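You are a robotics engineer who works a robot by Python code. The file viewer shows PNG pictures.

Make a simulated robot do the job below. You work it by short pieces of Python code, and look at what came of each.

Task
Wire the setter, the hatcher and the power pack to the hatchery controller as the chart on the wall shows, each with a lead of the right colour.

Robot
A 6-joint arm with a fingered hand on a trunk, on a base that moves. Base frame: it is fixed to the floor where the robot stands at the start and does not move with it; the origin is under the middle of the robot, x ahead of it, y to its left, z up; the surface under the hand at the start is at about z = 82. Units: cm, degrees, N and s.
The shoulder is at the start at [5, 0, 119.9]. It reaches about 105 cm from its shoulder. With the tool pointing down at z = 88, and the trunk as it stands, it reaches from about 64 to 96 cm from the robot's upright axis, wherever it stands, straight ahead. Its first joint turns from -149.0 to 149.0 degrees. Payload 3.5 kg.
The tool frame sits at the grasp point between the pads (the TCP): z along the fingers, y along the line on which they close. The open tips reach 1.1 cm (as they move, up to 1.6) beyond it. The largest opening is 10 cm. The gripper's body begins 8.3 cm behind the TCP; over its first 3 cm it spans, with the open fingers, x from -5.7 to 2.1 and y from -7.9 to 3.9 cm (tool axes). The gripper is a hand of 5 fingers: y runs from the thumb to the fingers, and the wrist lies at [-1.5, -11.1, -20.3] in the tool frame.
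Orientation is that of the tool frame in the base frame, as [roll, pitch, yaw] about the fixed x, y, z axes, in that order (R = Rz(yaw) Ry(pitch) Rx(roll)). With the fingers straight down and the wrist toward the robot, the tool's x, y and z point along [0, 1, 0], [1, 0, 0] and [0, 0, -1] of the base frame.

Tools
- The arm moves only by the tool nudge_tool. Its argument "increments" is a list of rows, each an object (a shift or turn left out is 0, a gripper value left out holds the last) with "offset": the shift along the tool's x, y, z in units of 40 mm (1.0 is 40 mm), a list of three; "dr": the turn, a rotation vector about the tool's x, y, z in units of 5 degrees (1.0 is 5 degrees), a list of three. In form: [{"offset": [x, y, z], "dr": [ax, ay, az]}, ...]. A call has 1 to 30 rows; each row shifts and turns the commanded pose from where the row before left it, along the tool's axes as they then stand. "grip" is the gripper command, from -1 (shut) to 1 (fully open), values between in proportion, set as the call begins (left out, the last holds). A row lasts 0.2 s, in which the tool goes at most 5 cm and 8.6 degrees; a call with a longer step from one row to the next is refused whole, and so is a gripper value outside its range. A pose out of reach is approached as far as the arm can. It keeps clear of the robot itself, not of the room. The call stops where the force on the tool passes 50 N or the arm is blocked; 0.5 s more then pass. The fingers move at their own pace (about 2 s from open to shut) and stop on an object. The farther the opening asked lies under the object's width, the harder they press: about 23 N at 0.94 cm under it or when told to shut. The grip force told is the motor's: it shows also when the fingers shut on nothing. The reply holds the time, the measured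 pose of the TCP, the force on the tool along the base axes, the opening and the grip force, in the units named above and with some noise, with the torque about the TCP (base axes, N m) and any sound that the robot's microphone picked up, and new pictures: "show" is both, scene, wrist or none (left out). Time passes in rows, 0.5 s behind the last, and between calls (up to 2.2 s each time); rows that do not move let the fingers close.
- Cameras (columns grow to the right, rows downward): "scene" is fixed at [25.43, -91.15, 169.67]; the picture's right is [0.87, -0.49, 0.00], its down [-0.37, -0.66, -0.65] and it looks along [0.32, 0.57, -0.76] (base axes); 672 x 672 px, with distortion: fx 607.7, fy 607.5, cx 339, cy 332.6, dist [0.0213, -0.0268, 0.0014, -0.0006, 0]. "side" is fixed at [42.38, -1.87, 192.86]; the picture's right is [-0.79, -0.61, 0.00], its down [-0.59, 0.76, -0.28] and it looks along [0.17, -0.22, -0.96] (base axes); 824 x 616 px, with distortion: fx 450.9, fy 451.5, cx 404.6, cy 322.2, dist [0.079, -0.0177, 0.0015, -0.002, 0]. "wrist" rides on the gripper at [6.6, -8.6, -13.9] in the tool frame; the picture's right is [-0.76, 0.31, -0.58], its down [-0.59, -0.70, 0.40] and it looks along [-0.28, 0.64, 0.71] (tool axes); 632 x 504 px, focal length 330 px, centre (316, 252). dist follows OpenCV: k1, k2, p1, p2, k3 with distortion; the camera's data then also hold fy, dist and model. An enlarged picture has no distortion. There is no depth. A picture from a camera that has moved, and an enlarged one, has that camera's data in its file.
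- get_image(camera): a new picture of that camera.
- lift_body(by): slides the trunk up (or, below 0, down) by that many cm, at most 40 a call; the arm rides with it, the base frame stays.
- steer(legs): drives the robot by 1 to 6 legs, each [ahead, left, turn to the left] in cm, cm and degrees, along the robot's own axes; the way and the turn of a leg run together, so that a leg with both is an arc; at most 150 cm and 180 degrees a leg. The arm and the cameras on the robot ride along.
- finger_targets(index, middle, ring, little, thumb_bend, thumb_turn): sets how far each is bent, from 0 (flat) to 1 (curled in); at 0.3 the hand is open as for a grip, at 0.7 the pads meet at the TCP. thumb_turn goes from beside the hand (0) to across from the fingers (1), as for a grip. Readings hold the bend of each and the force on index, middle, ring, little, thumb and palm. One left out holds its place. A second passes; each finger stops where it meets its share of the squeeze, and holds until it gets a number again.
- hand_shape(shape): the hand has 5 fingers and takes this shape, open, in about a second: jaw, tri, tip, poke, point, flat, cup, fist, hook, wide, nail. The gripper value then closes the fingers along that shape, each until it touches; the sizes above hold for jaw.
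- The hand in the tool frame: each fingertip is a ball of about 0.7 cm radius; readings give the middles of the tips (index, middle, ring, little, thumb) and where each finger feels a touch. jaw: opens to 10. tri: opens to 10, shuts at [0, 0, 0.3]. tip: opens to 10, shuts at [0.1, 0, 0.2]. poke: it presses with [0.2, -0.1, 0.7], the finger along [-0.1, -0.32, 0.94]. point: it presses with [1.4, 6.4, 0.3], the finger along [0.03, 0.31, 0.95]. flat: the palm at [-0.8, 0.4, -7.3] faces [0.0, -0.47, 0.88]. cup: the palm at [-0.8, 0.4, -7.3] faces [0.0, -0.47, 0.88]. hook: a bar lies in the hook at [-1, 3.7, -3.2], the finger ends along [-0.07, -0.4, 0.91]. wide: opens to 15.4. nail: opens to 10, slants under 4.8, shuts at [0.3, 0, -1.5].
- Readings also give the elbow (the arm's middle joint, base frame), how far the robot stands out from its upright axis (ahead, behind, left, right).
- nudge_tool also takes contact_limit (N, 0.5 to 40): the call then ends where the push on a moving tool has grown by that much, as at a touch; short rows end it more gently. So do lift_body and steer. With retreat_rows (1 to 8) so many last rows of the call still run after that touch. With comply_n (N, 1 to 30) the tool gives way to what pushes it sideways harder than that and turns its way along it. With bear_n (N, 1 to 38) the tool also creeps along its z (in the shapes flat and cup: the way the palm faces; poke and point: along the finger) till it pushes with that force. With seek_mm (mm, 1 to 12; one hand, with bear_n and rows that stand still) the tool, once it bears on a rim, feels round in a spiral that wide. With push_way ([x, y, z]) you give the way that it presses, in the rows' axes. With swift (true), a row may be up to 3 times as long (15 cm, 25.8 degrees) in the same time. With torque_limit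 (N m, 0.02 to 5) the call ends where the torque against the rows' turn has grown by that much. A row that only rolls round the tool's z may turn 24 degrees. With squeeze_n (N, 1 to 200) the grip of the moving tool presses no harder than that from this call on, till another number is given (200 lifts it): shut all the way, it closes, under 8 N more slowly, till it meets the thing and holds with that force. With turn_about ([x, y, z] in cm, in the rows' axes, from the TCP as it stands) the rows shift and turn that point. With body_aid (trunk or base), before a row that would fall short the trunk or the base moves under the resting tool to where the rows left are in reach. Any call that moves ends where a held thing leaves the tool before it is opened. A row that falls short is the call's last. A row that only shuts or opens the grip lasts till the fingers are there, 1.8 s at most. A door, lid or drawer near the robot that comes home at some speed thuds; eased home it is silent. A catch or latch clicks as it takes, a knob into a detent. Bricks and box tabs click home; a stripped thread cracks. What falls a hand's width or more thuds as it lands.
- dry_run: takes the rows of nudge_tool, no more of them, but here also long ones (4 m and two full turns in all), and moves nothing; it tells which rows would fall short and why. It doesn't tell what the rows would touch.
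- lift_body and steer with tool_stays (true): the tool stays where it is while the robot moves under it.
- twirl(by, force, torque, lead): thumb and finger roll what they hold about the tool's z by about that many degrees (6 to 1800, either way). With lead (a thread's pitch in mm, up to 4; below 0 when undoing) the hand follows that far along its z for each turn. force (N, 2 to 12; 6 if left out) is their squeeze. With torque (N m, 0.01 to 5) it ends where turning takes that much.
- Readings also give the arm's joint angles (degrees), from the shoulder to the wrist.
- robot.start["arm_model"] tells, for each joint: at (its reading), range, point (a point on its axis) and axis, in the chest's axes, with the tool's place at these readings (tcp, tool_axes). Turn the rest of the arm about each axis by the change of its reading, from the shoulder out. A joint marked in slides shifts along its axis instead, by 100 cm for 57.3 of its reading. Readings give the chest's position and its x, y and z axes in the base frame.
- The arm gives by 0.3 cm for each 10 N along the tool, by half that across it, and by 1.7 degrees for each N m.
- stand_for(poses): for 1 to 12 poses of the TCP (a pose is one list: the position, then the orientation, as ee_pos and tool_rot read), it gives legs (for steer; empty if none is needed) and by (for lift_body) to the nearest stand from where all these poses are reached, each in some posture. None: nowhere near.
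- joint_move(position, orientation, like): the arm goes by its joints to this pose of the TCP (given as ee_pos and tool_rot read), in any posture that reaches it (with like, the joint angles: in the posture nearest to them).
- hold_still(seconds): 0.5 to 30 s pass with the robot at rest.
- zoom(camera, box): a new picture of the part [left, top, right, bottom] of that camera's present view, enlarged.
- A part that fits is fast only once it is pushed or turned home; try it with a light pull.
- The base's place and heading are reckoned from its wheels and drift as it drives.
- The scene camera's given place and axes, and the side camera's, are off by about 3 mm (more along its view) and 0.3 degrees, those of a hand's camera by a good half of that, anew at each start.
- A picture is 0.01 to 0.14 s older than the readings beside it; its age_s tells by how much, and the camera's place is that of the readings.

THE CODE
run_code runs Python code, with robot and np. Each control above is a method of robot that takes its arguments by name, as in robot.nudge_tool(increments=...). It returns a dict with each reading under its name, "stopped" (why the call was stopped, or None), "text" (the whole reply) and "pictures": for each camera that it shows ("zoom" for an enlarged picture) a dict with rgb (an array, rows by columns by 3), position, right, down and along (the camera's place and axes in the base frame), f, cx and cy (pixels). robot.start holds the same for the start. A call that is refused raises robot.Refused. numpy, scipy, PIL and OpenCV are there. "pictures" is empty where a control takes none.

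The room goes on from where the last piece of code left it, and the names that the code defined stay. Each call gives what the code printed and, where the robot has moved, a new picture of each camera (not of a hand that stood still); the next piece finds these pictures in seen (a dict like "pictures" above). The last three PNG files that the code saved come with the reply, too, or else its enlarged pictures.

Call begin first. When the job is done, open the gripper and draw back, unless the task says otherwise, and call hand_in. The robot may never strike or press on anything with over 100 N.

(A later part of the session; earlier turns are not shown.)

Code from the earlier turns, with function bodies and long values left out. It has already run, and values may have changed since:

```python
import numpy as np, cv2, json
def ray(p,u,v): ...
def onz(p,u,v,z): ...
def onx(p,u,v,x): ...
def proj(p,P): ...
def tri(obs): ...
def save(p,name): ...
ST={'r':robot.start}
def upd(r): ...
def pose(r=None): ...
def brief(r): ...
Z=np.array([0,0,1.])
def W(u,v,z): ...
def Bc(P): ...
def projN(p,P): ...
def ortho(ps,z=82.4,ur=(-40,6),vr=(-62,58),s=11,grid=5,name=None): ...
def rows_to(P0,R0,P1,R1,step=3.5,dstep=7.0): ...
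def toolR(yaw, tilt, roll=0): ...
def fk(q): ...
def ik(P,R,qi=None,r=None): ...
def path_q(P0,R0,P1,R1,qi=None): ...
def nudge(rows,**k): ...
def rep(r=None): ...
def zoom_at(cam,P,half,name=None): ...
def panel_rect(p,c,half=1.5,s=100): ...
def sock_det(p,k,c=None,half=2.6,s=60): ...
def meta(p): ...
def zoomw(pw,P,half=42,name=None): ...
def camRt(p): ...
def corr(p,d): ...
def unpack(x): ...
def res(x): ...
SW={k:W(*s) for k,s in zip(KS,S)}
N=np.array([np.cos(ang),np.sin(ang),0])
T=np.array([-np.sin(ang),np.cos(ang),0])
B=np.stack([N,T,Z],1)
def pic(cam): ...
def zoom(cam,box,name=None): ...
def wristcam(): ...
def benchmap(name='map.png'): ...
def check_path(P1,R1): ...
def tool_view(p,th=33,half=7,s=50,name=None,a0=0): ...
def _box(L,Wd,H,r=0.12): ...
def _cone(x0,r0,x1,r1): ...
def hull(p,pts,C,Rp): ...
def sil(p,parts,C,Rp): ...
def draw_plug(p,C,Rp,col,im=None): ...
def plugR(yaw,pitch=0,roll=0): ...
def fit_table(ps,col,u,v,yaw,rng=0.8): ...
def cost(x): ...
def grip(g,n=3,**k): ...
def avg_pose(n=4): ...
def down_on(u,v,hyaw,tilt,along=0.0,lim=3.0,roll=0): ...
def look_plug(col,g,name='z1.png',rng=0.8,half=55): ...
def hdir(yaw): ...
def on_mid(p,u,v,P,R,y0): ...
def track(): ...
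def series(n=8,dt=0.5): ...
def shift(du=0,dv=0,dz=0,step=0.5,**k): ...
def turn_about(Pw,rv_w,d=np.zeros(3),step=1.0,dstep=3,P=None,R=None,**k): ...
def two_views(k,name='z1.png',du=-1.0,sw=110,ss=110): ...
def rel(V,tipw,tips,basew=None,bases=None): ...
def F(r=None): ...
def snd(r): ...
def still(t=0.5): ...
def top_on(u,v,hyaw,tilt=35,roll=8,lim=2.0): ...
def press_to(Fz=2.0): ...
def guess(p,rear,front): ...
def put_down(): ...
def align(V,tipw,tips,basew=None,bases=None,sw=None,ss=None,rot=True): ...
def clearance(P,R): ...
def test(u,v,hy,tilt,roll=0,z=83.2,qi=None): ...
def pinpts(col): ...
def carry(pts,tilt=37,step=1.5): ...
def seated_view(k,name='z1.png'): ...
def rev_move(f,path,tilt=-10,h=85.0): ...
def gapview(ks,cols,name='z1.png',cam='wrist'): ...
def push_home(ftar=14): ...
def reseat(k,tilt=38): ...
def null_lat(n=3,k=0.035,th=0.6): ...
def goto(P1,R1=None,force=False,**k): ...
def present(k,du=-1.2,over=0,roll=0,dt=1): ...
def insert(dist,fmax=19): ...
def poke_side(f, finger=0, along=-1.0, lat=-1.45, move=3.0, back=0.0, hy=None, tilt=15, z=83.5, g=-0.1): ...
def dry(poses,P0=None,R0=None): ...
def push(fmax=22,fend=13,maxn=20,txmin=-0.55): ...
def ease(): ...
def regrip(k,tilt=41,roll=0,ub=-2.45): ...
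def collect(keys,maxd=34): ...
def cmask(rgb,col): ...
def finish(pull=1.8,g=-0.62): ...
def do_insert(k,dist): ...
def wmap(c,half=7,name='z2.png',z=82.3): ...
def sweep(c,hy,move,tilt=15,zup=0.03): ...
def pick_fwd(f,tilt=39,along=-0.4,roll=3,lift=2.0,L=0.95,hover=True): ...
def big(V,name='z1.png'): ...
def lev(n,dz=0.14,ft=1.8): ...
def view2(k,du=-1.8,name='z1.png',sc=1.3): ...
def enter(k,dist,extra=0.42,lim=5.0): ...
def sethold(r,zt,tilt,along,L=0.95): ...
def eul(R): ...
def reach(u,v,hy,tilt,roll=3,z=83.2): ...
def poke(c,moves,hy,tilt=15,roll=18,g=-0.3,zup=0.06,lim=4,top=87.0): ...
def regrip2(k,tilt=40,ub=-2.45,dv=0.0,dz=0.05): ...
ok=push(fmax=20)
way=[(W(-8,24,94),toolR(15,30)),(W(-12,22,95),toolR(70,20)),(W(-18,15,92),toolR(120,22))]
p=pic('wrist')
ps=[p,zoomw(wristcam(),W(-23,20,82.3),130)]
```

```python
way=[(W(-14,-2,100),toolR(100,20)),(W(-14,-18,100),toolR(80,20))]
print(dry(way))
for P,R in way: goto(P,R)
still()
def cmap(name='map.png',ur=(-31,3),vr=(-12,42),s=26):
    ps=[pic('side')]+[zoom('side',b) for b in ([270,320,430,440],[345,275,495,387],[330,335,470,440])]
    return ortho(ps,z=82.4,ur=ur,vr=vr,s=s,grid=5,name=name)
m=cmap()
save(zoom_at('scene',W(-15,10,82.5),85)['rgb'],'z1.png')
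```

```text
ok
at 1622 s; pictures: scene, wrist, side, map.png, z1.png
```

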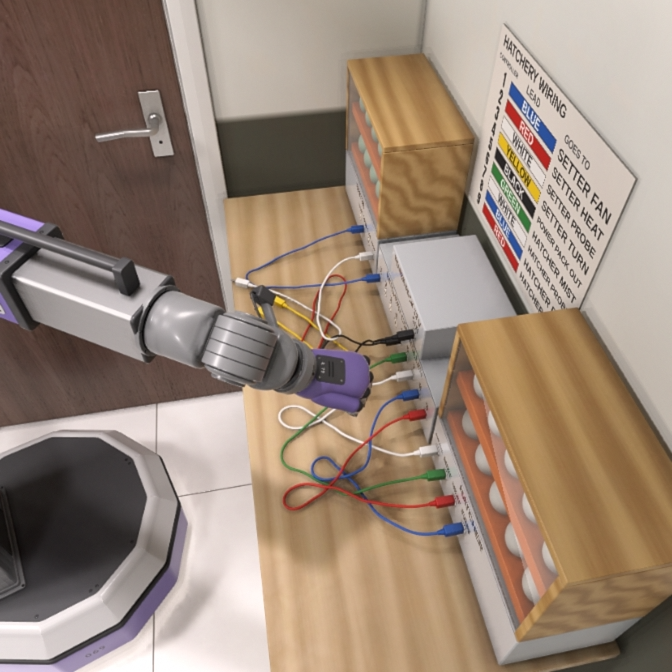

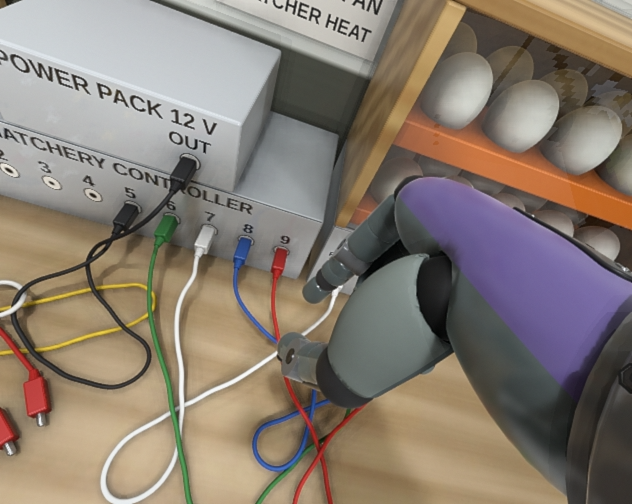

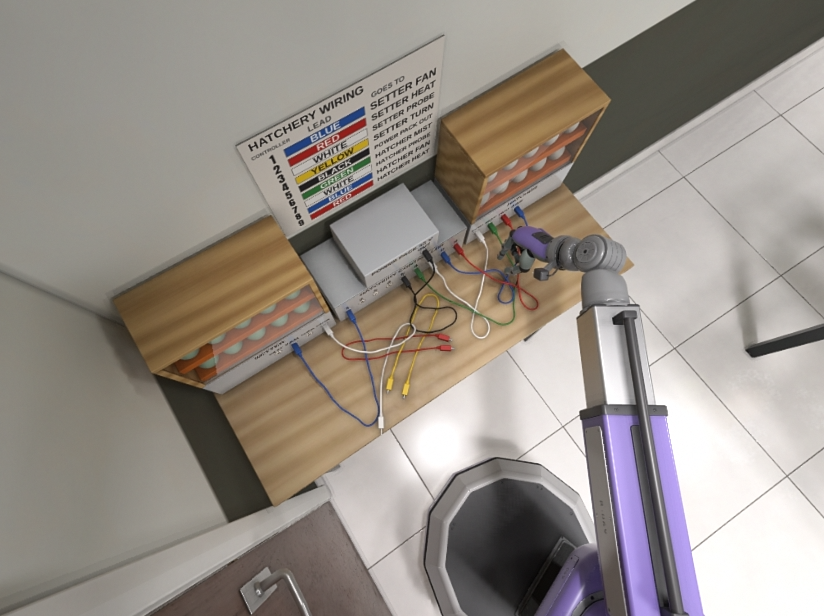

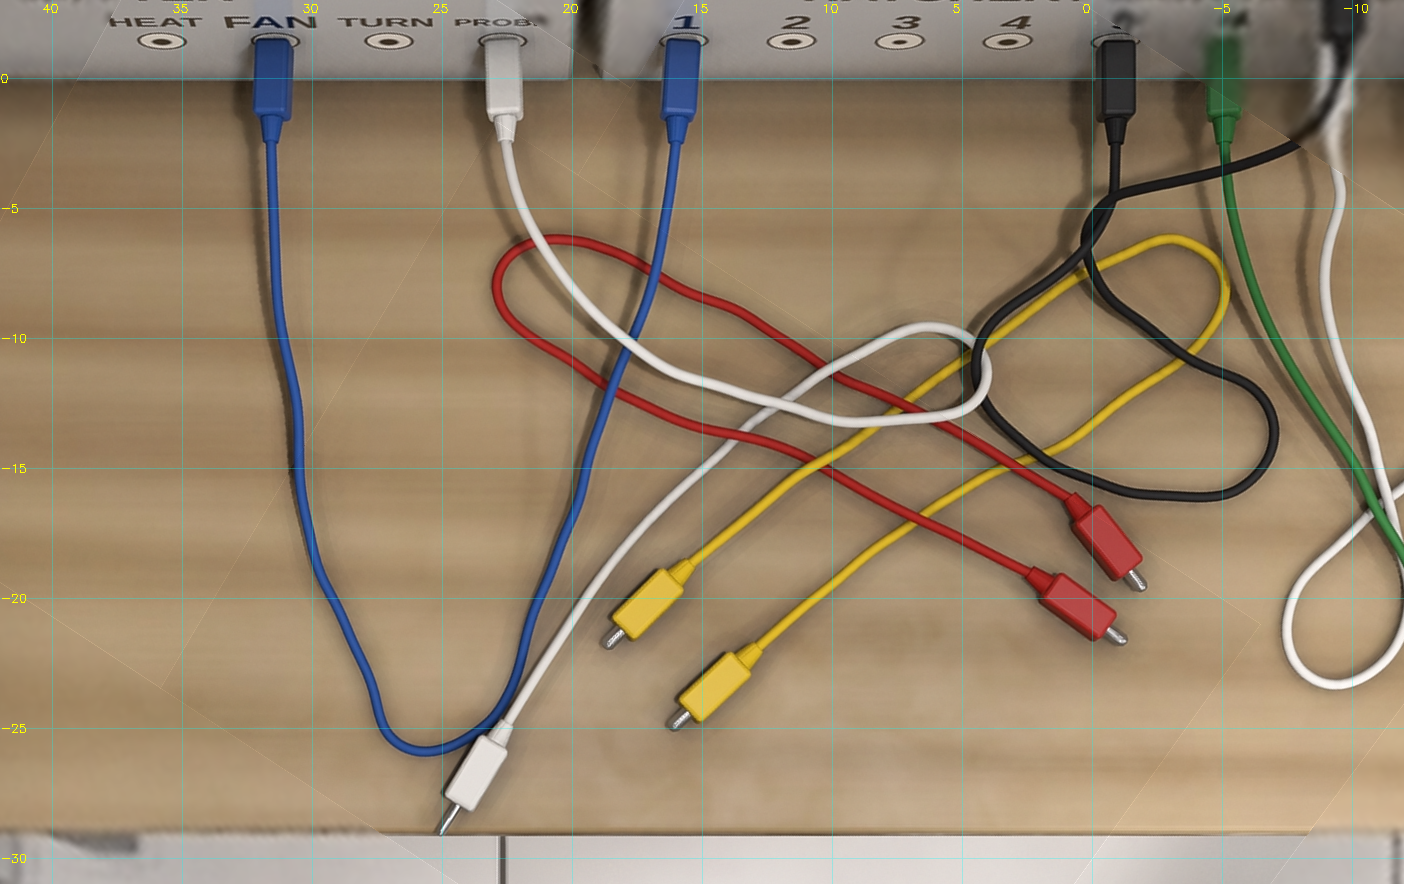

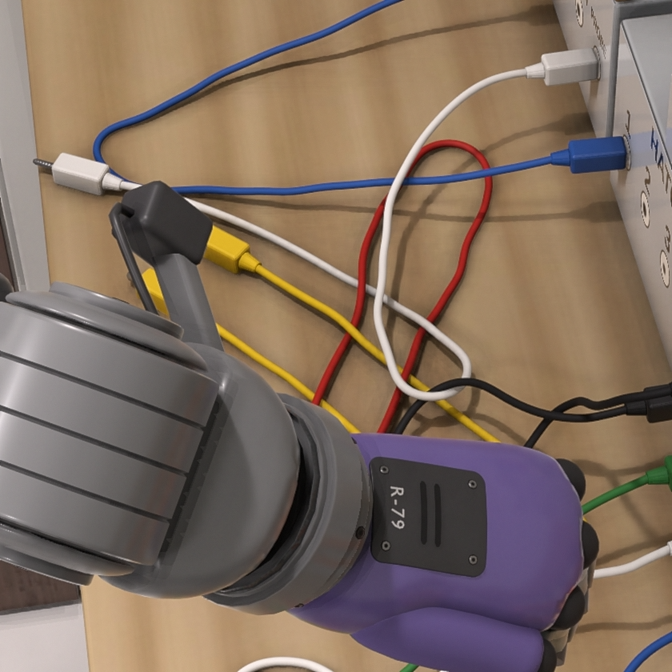

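```python
way=[(W(-14,-2,100),toolR(100,20)),(W(-17,13.5,88.5),toolR(130,30,3))]
print(dry(way))
for P,R in way: goto(P,R)
still();rep()
fya,_,i1=look_plug('yellow',(-20.3,17.2,137),name=None)
fyb,_,i2=look_plug('yellow',(-23.4,14.5,133),name=None)
save(np.hstack([i1,i2]),'z1.png')
```

```text
ok
t=1627 uvz [-17.21  13.33  88.67] yaw 130.3 tilt 30.1 F [-0.1  -0.09 -0.01] gap 2.02 ff [0.0, 0.1, 0.1, 0.0, 0.1, 0.1] q [30.4, 77.5, 0.0, 9.0, 44.7, -79.3, -50.5] 
plug yellow [-20.44  17.24 134.19] fill 1.00
plug yellow [-23.6   14.7  132.82] fill 0.99
at 1627 s; pictures: scene, wrist, side, z1.png
```

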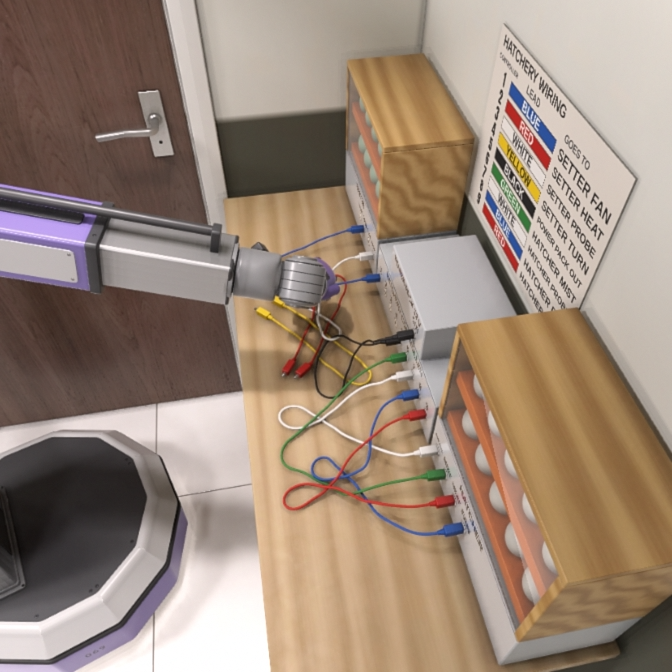

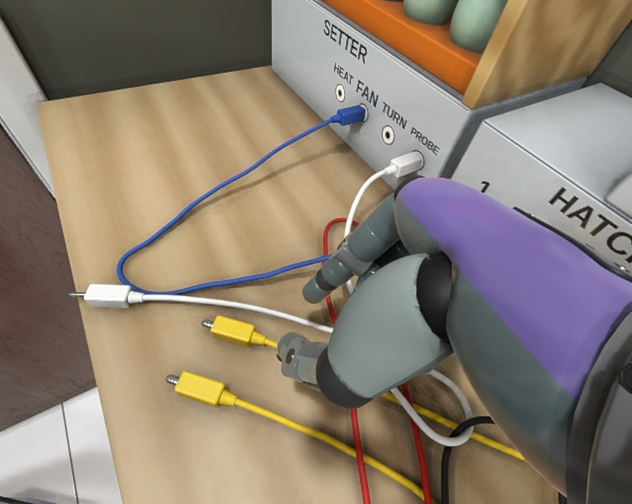

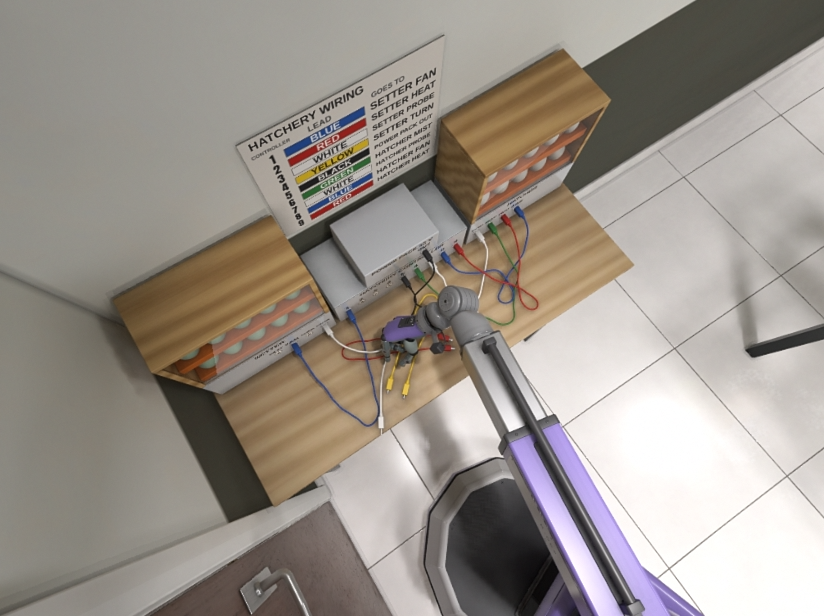

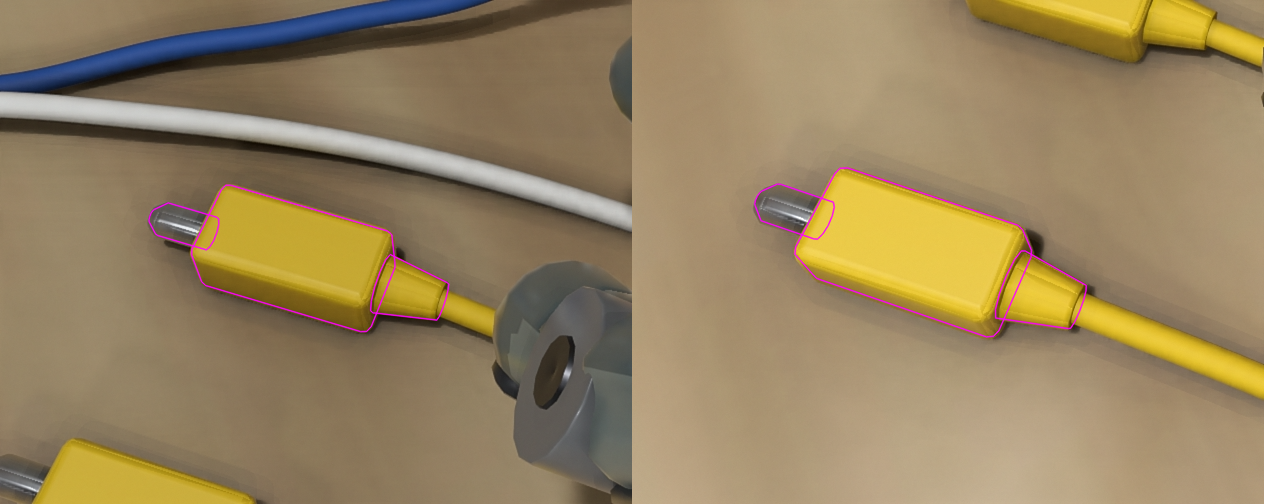

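```python
def pick2(f,tilt=36,along=-0.45,roll=3,L=0.95,lift=2.0,g=-0.6,sq=200,side=0.0):
    hy=f[2];R=toolR(hy,tilt,roll);c=np.array(f[:2])+side*np.array([np.cos(np.radians(hy+90)),np.sin(np.radians(hy+90))])
    Pg=W(c[0],c[1],0)+hdir(hy)*(along-0.22)
    cl=clearance(Pg+Z*83.2,R);print('clear',cl);assert cl[1]>0.3
    grip(g,n=3);goto(Pg+Z*87,R)
    down_on(c[0],c[1],hy,tilt,along=along,roll=roll);still()
    if Bc(avg_pose(2)[0])[2]>83.2: grip(-0.68,n=4);still()
    for i in range(4):
        if F()[2]>1.0: break
        shift(dz=-0.07,step=0.07);still()
    zt=Bc(avg_pose(2)[0])[2];print('z %.2f'%zt,F(),ST['r']['touch'])
    assert zt<83.4
    r=grip(-1,n=7,squeeze_n=sq);rep();print(r['fingertips'][0],r['fingertips'][4],r.get('touch'))
    assert min(r['finger forces'][0],r['finger forces'][4])>3
    sethold(r,min(zt,Bc(pose()[0])[2]),tilt,along,L)
    shift(dz=lift,step=0.6);rep()
    save(zoomw(wristcam(),pose()[0],60)['rgb'],'z1.png')
pick2(fya,tilt=35,side=0.08)
```

```text
clear ('litMCP', 11.9)
STOP stopped in row 9: the force on the tool changed by as much as was asked; the commanded pose now lies on the row's line, as far along as the tool got
t=1634 uvz [-19.94  16.78  83.42] yaw 134.6 tilt 35.0 F [-0.66 -0.22  0.4 ] gap 1.99 ff [0.0, 0.0, 0.0, 0.1, 0.0, 0.0] q [28.3, 71.7, 0.0, 9.3, 47.8, -80.0, -53.9] stopped in row 9: the force on the tool changed by as much as was asked; the commanded pose now lies on the row's line, as far along as the tool got
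err [0.09 0.07] touch None
z 83.16 [0.41 0.38 3.38] [[0.16, 0.86, 0.42], None, None, None, [-0.32, -0.83, 0.81]]
t=1642 uvz [-20.05  16.66  83.12] yaw 134.1 tilt 35.2 F [-0.37 -0.08  2.03] gap 0.66 ff [22.9, 0.0, 0.0, 0.1, 24.6, 0.1] q [28.5, 71.5, 0.0, 9.3, 47.8, -79.7, -53.8] 
[0.09, 1.3, 0.35] [0.06, -0.85, 0.31] [[0.15, 0.88, 0.26], None, None, None, [0.06, -0.42, 0.32]]
t=1644 uvz [-20.11  16.64  85.14] yaw 134.1 tilt 35.2 F [-0.16  0.16 -0.3 ] gap 0.59 ff [23.1, 0.1, 0.0, 0.1, 23.2, 0.1] q [28.5, 73.2, 0.0, 8.9, 47.6, -80.9, -52.5]
at 1644 s; pictures: scene, wrist, side, z1.png
```

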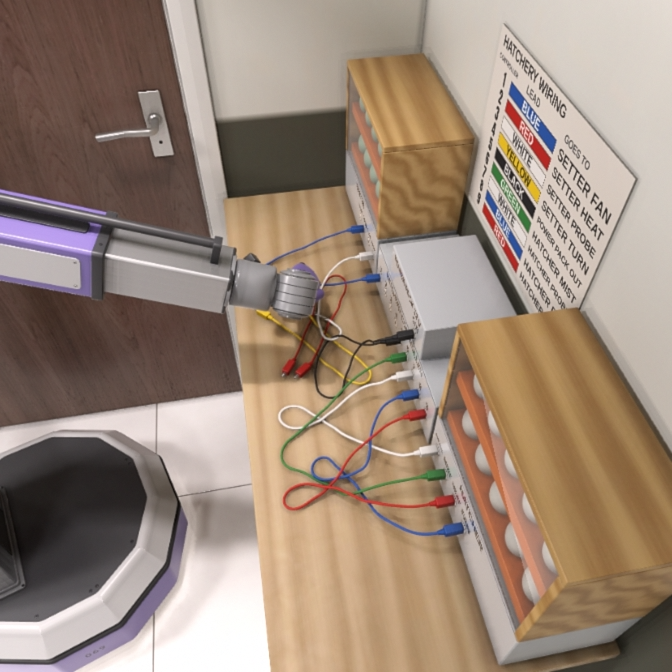

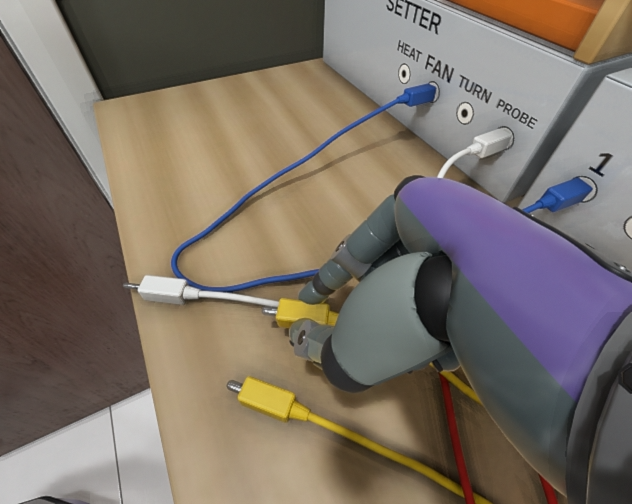

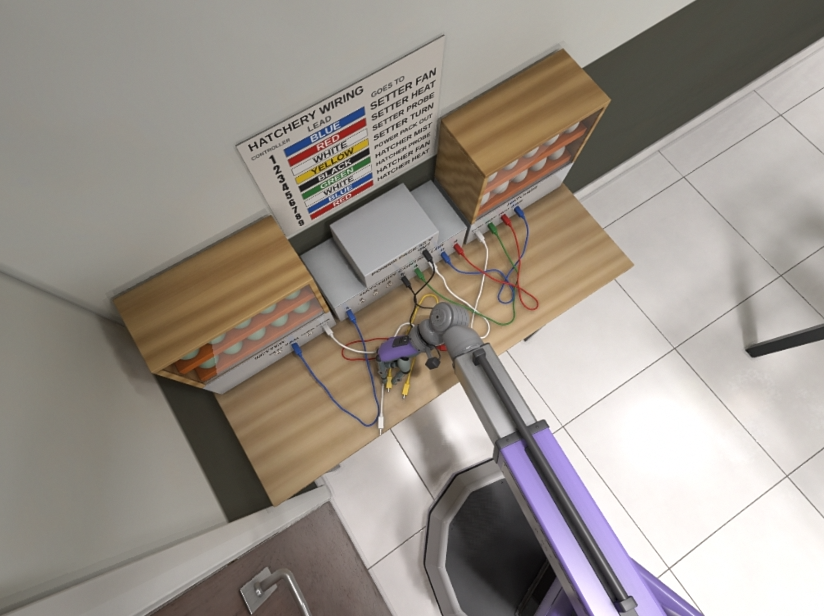

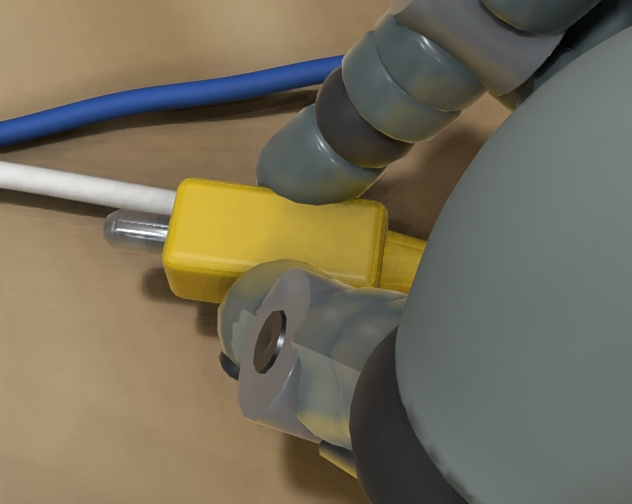

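```python
way=[(-20.5,20,87,122),(-18.5,25,87.5,105),(-15,28,88,80),(-11.5,28.2,88.7,50)]
print(dry([(W(*w[:3]),toolR(w[3],36)) for w in way]))
carry(way,tilt=36,step=1.2)
save(zoom_at('scene',W(-15,10,82.5),85)['rgb'],'z1.png')
```

```text
ok
t=1646 uvz [-20.51  20.02  87.04] yaw 122.4 tilt 35.6 F [ 0.76 -0.06  0.2 ] gap 0.59 ff [23.3, 0.0, 0.1, 0.1, 23.4, 0.1] q [26.4, 73.0, 0.0, 6.0, 52.4, -69.9, -45.8] 
t=1649 uvz [-18.49  25.03  87.6 ] yaw 104.8 tilt 36.4 F [ 0.16 -0.47 -0.9 ] gap 0.59 ff [22.9, 0.1, 0.1, 0.0, 23.1, 0.0] q [20.0, 72.2, 0.0, 4.1, 52.7, -51.5, -30.4] 
t=1652 uvz [-14.84  28.07  87.76] yaw 80.0 tilt 35.8 F [ 0.69  0.76 -0.6 ] gap 0.59 ff [23.0, 0.1, 0.0, 0.0, 23.0, 0.0] q [11.3, 72.1, 0.0, 3.0, 33.9, -28.5, 6.0] 
t=1653 uvz [-11.68  28.18  88.88] yaw 50.1 tilt 35.8 F [-0.29  0.22 -0.2 ] gap 0.58 ff [23.0, 0.0, 0.0, 0.0, 22.9, 0.0] q [2.2, 73.4, 0.0, 3.5, -30.6, -28.5, 89.8]
at 1654 s; pictures: scene, wrist, side, z1.png
```

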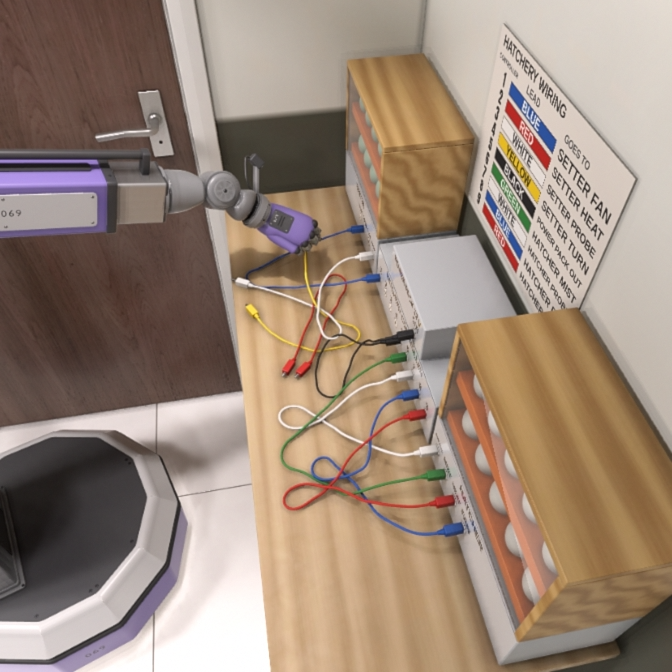

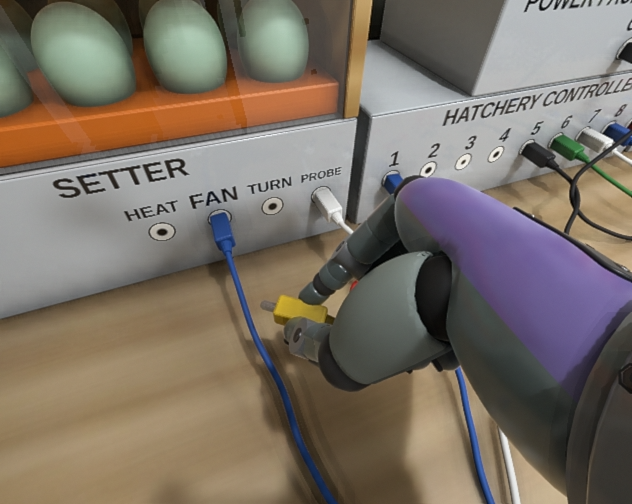

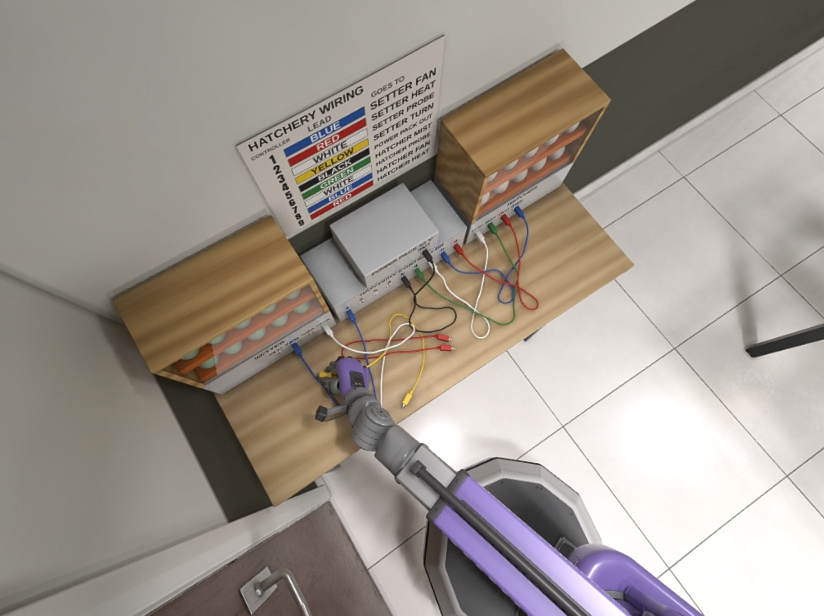

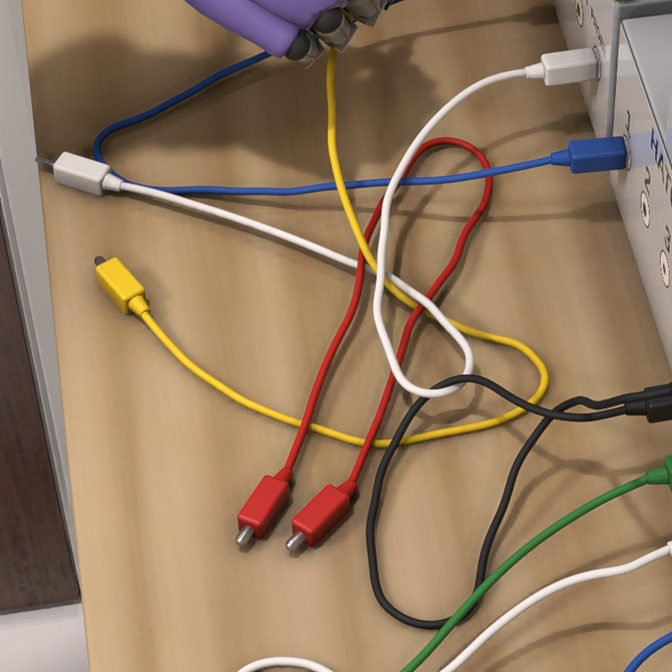

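```python
carry([(-8.8,27.5,88.9,22),(-6.3,27.1,88,0)],tilt=36,step=1.2)
V=present('s_turn')
```

```text
t=1656 uvz [-8.7  27.44 88.85] yaw 21.8 tilt 36.2 F [ 0.7  -0.19 -0.5 ] gap 0.63 ff [22.8, 0.1, 0.0, 0.1, 22.7, 0.0] q [-4.0, 75.0, 0.0, 6.8, -50.5, -52.1, 127.4] 
t=1658 uvz [-6.56 27.37 88.01] yaw 0.2 tilt 35.8 F [-0.26  0.76  0.1 ] gap 0.56 ff [23.7, 0.0, 0.1, 0.0, 23.3, 0.0] q [-6.6, 76.0, 0.0, 10.9, -51.6, -71.3, 143.1] 
t=1663 uvz [-4.24 27.12 87.17] yaw 0.2 tilt 35.8 F [-0.08  0.05 -0.13] gap 0.57 ff [21.8, 0.0, 0.0, 0.1, 21.8, 0.0] q [-5.5, 75.6, 0.0, 12.1, -51.5, -70.0, 142.7] 
socket px [135.43 218.82] [872.   235.01] 0.83 0.74 tri [ 0.01  0.02 -0.02]
at 1663 s; pictures: scene, wrist, side, z1.png
```

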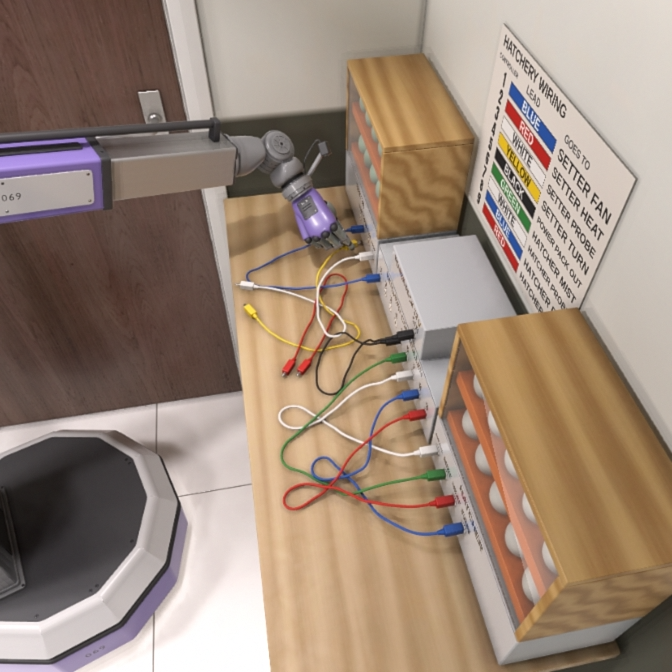

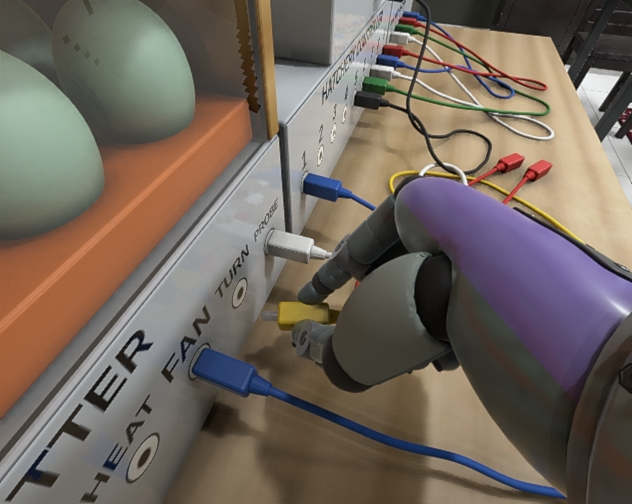

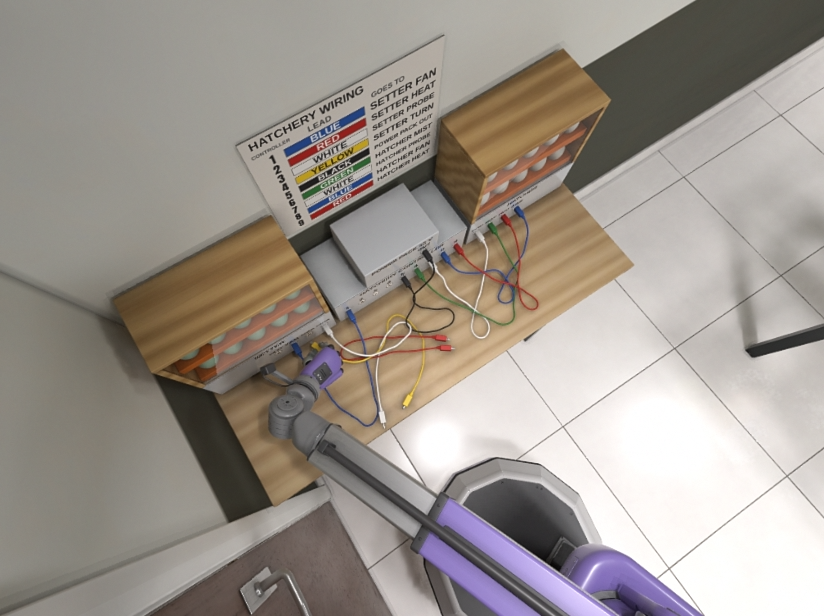

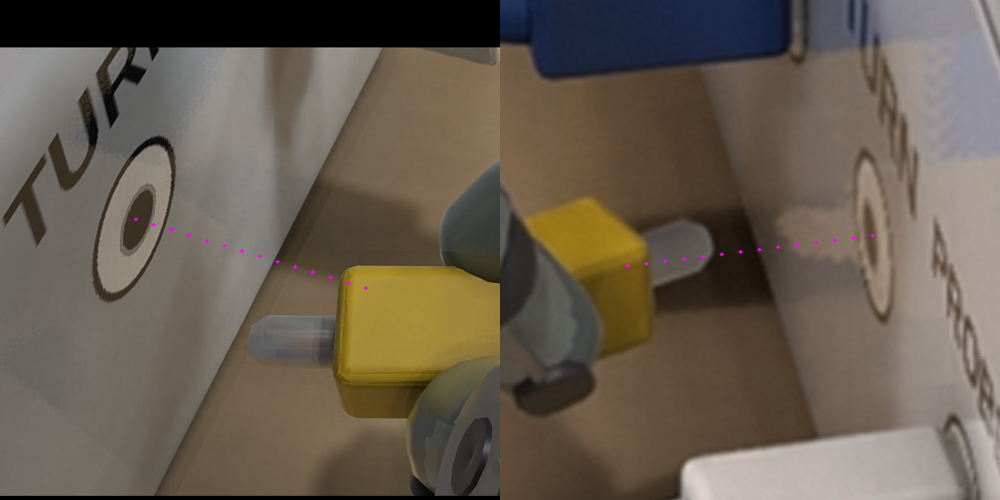

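```python
print(ST['r']['fingertips'][0],ST['r']['fingertips'][4],ST['r']['touch'])
d,t,yp=rel(V,(248,339),(713,240),(343,340),(640,262))
r=grip(-1,n=4,squeeze_n=15);still();rep();print(r['fingertips'][0],r['fingertips'][4])
V=two_views('s_turn',du=-1.3)
```

```text
[0.16, 1.23, 0.32] [-0.33, -0.78, 0.21] [[0.18, 0.83, 0.26], None, None, None, [-0.19, -0.49, 0.2]]
tip-socket [-1.55  0.72 -0.44] e [0.02, 0.02] len 0.94 yaw 17.5 pitch -3.6 e [0.07, 0.07]
t=1664 uvz [-4.24 27.12 87.17] yaw 0.2 tilt 35.8 F [-0.21 -0.22 -0.45] gap 0.82 ff [14.9, 0.0, 0.0, 0.0, 14.7, 0.0] q [-5.5, 75.6, 0.0, 12.1, -51.5, -70.0, 142.7] 
[0.3, 1.39, 0.32] [-0.08, -0.8, 0.31]
socket px [135.47 218.66] [871.88 235.28] 0.83 0.77 tri [ 0.01  0.02 -0.02]
at 1664 s; pictures: scene, wrist, side, z1.png
```

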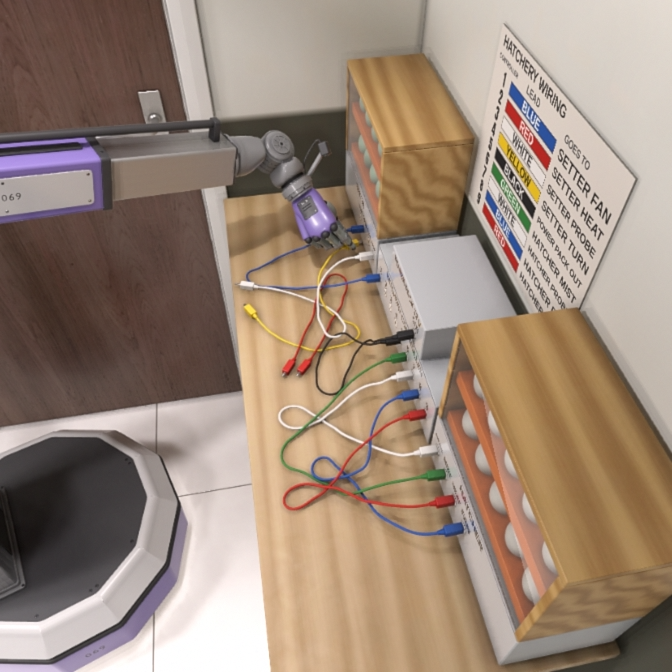

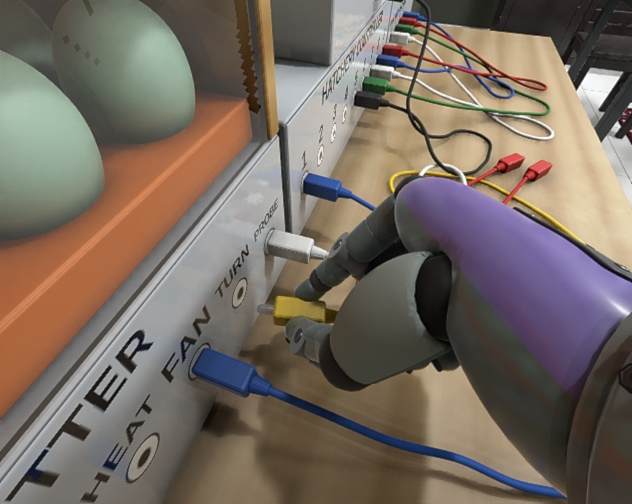

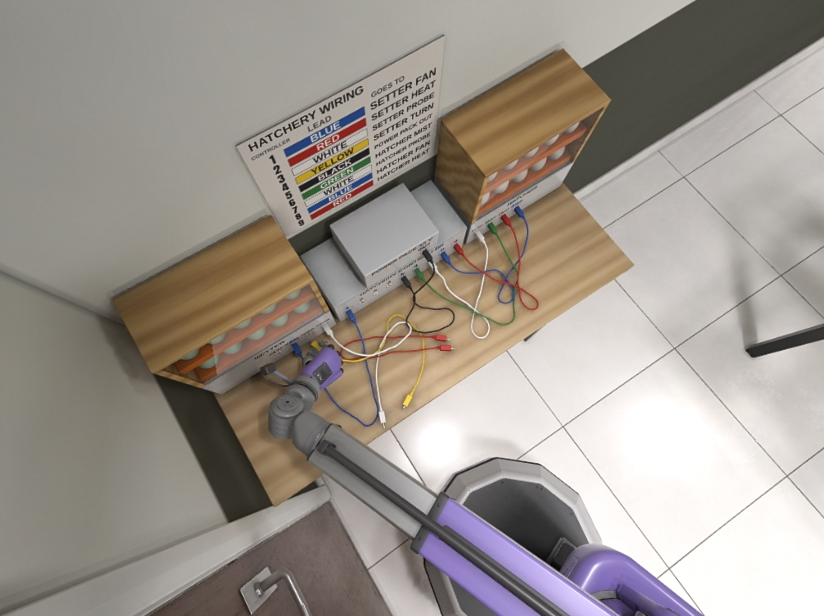

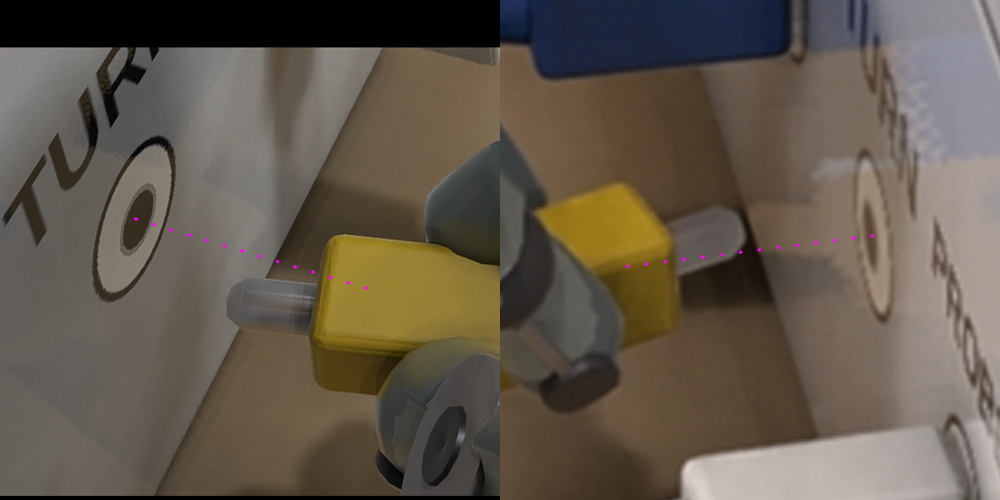

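```python
d,t,yp=rel(V,(227,303),(746,227),(322,310),(667,249))
turn_about(t,-Z*yp[0]*0.85-T*2.5,B@np.array([0.4,-d[1],-d[2]]),step=0.4);still(1.5);rep();print(ST['r']['fingertips'][0],ST['r']['fingertips'][4])
P,R=pose();print(clearance(P+N*2.2,R))
V=two_views('s_turn',du=-1.0)
```

```text
tip-socket [-1.25  0.54 -0.16] e [0.03, 0.03] len 0.95 yaw 13.9 pitch -1.6 e [0.07, 0.07]
t=1667 uvz [-3.83 27.15 87.14] yaw -11.6 tilt 38.6 F [ 0.01 -0.34  0.04] gap 0.81 ff [15.2, 0.0, 0.1, 0.0, 14.9, 0.0] q [-6.7, 75.8, 0.0, 13.9, -52.3, -78.9, 152.8] 
[0.32, 1.28, 0.32] [0.01, -0.88, 0.31]
('cam', 1.4)
socket px [159.28 225.97] [844.02 238.98] 0.79 0.7 tri [-0.02 -0.13  0.11]
at 1667 s; pictures: scene, wrist, side, z1.png
```

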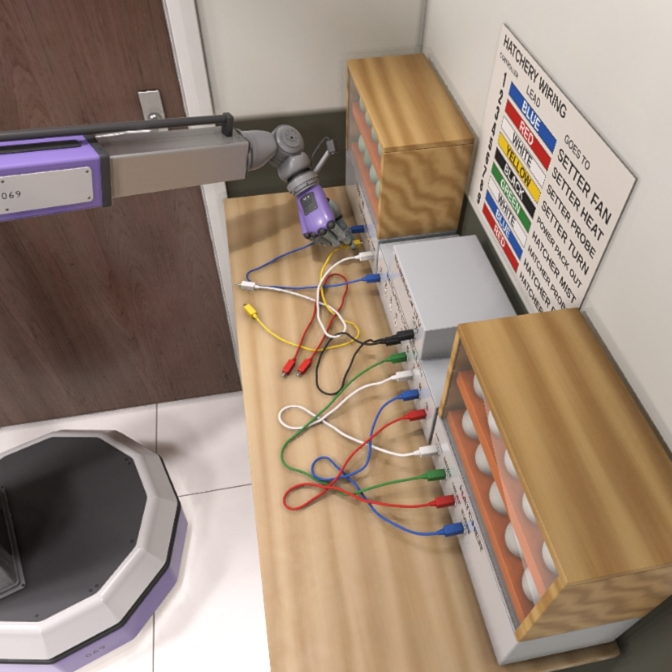

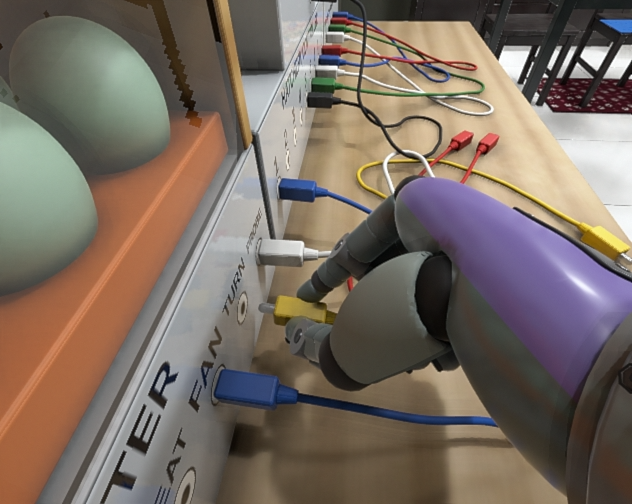

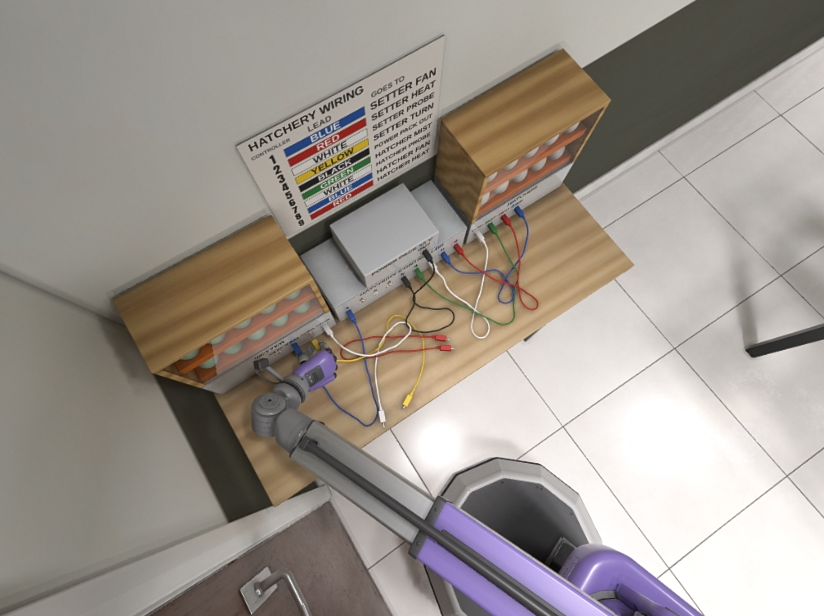

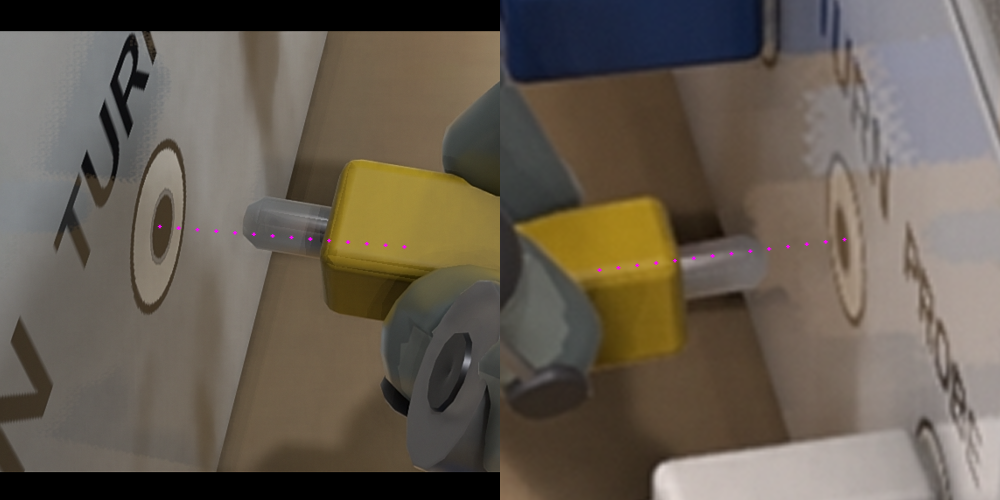

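```python
dist=align(V,(243,222),(767,261),(335,232),(675,272),rot=False);still()
e=enter('s_turn',dist,extra=0.38,lim=4.0);V=view2('s_turn',du=-1.3,sc=1.0)
```

```text
tip-socket [-0.85 -0.15 -0.03] e [0.0, 0.0] len 0.98 yaw -1.2 pitch 0.8 e [0.0, 0.0]
entry: in by 0.26 [-2.7  -0.06 -0.31] None [0.32, 1.28, 0.32] [-0.03, -0.79, 0.34]
socket px [116.09 239.75] [872.52 235.29] 0.53 0.4 tri [ 0.06  0.01 -0.  ]
at 1676 s; pictures: scene, wrist, side, z1.png
```

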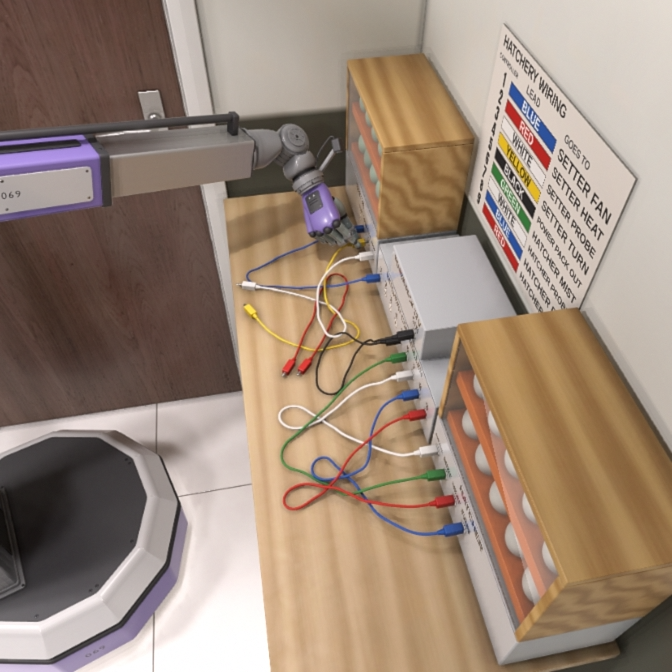

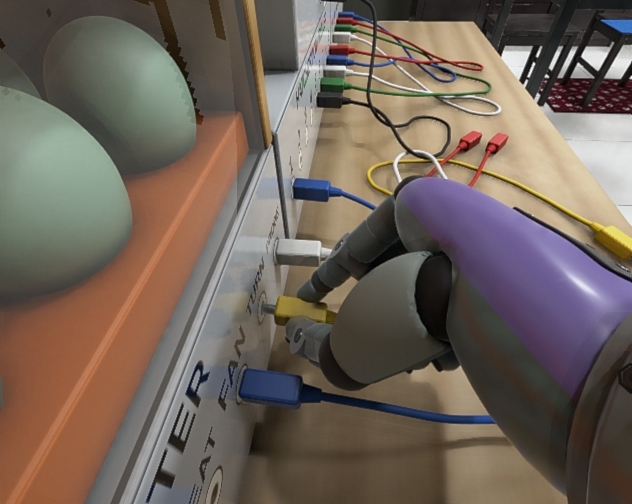

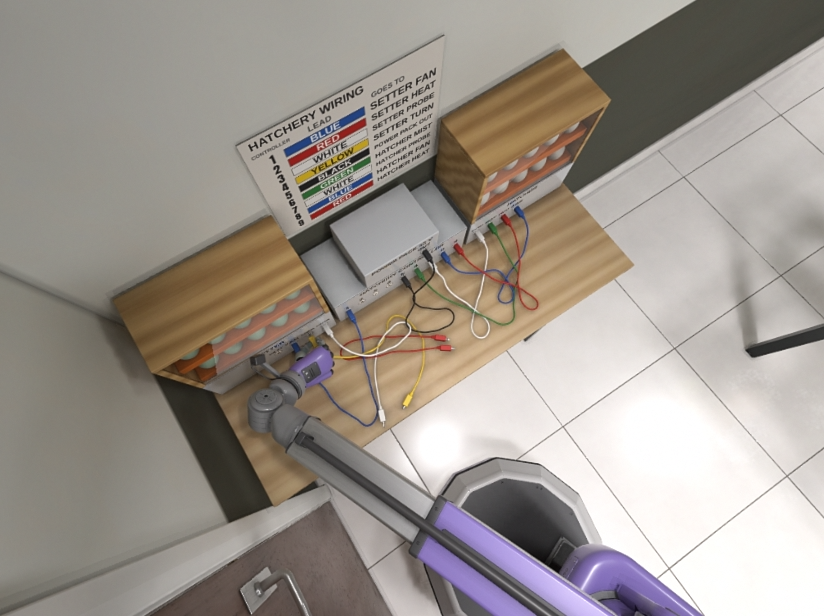

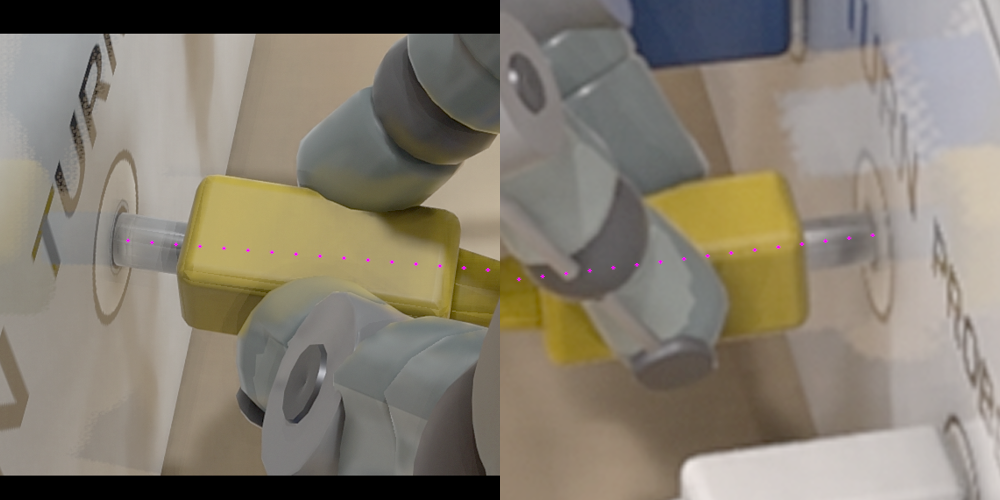

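```python
r=grip(-1,n=4,squeeze_n=200);still();rep();null_lat(2)
ok=push(fmax=17,txmin=-0.65);print(ok);rep();V=view2('s_turn',du=-1.3,sc=1.0)
```

```text
t=1677 uvz [-2.7  27.32 87.07] yaw -11.7 tilt 38.6 F [-1.59 -0.15 -0.18] gap 0.72 ff [23.4, 0.0, 0.0, 0.0, 23.6, 0.1] q [-6.5, 76.0, 0.0, 14.5, -52.3, -78.8, 152.4] 
-2.64/-3.6/-0.20 | -2.50/-4.4/-0.20 | -2.26/-8.1/-0.34 | -2.23/-8.8/-0.34 | -2.11/-9.9/-0.37 | -2.03/-12.3/-0.37 | -1.67/-9.1/-0.37 ['heard: snap'] | -1.74/-11.0/-0.37 | -1.64/-13.3/-0.28 [-13.27  -0.52   1.24]
True
t=1687 uvz [-1.64 27.33 87.37] yaw -11.9 tilt 38.3 F [-13.27  -0.52   1.24] gap 0.78 ff [23.9, 0.1, 0.1, 0.1, 22.8, 0.0] q [-6.0, 76.4, 0.0, 15.1, -52.2, -79.0, 151.8] 
socket px [130.6 296.8] [873.7  236.33] 0.18 0.2 tri [ 0.03  0.41 -0.4 ]
at 1687 s; pictures: scene, wrist, side, z1.png
```

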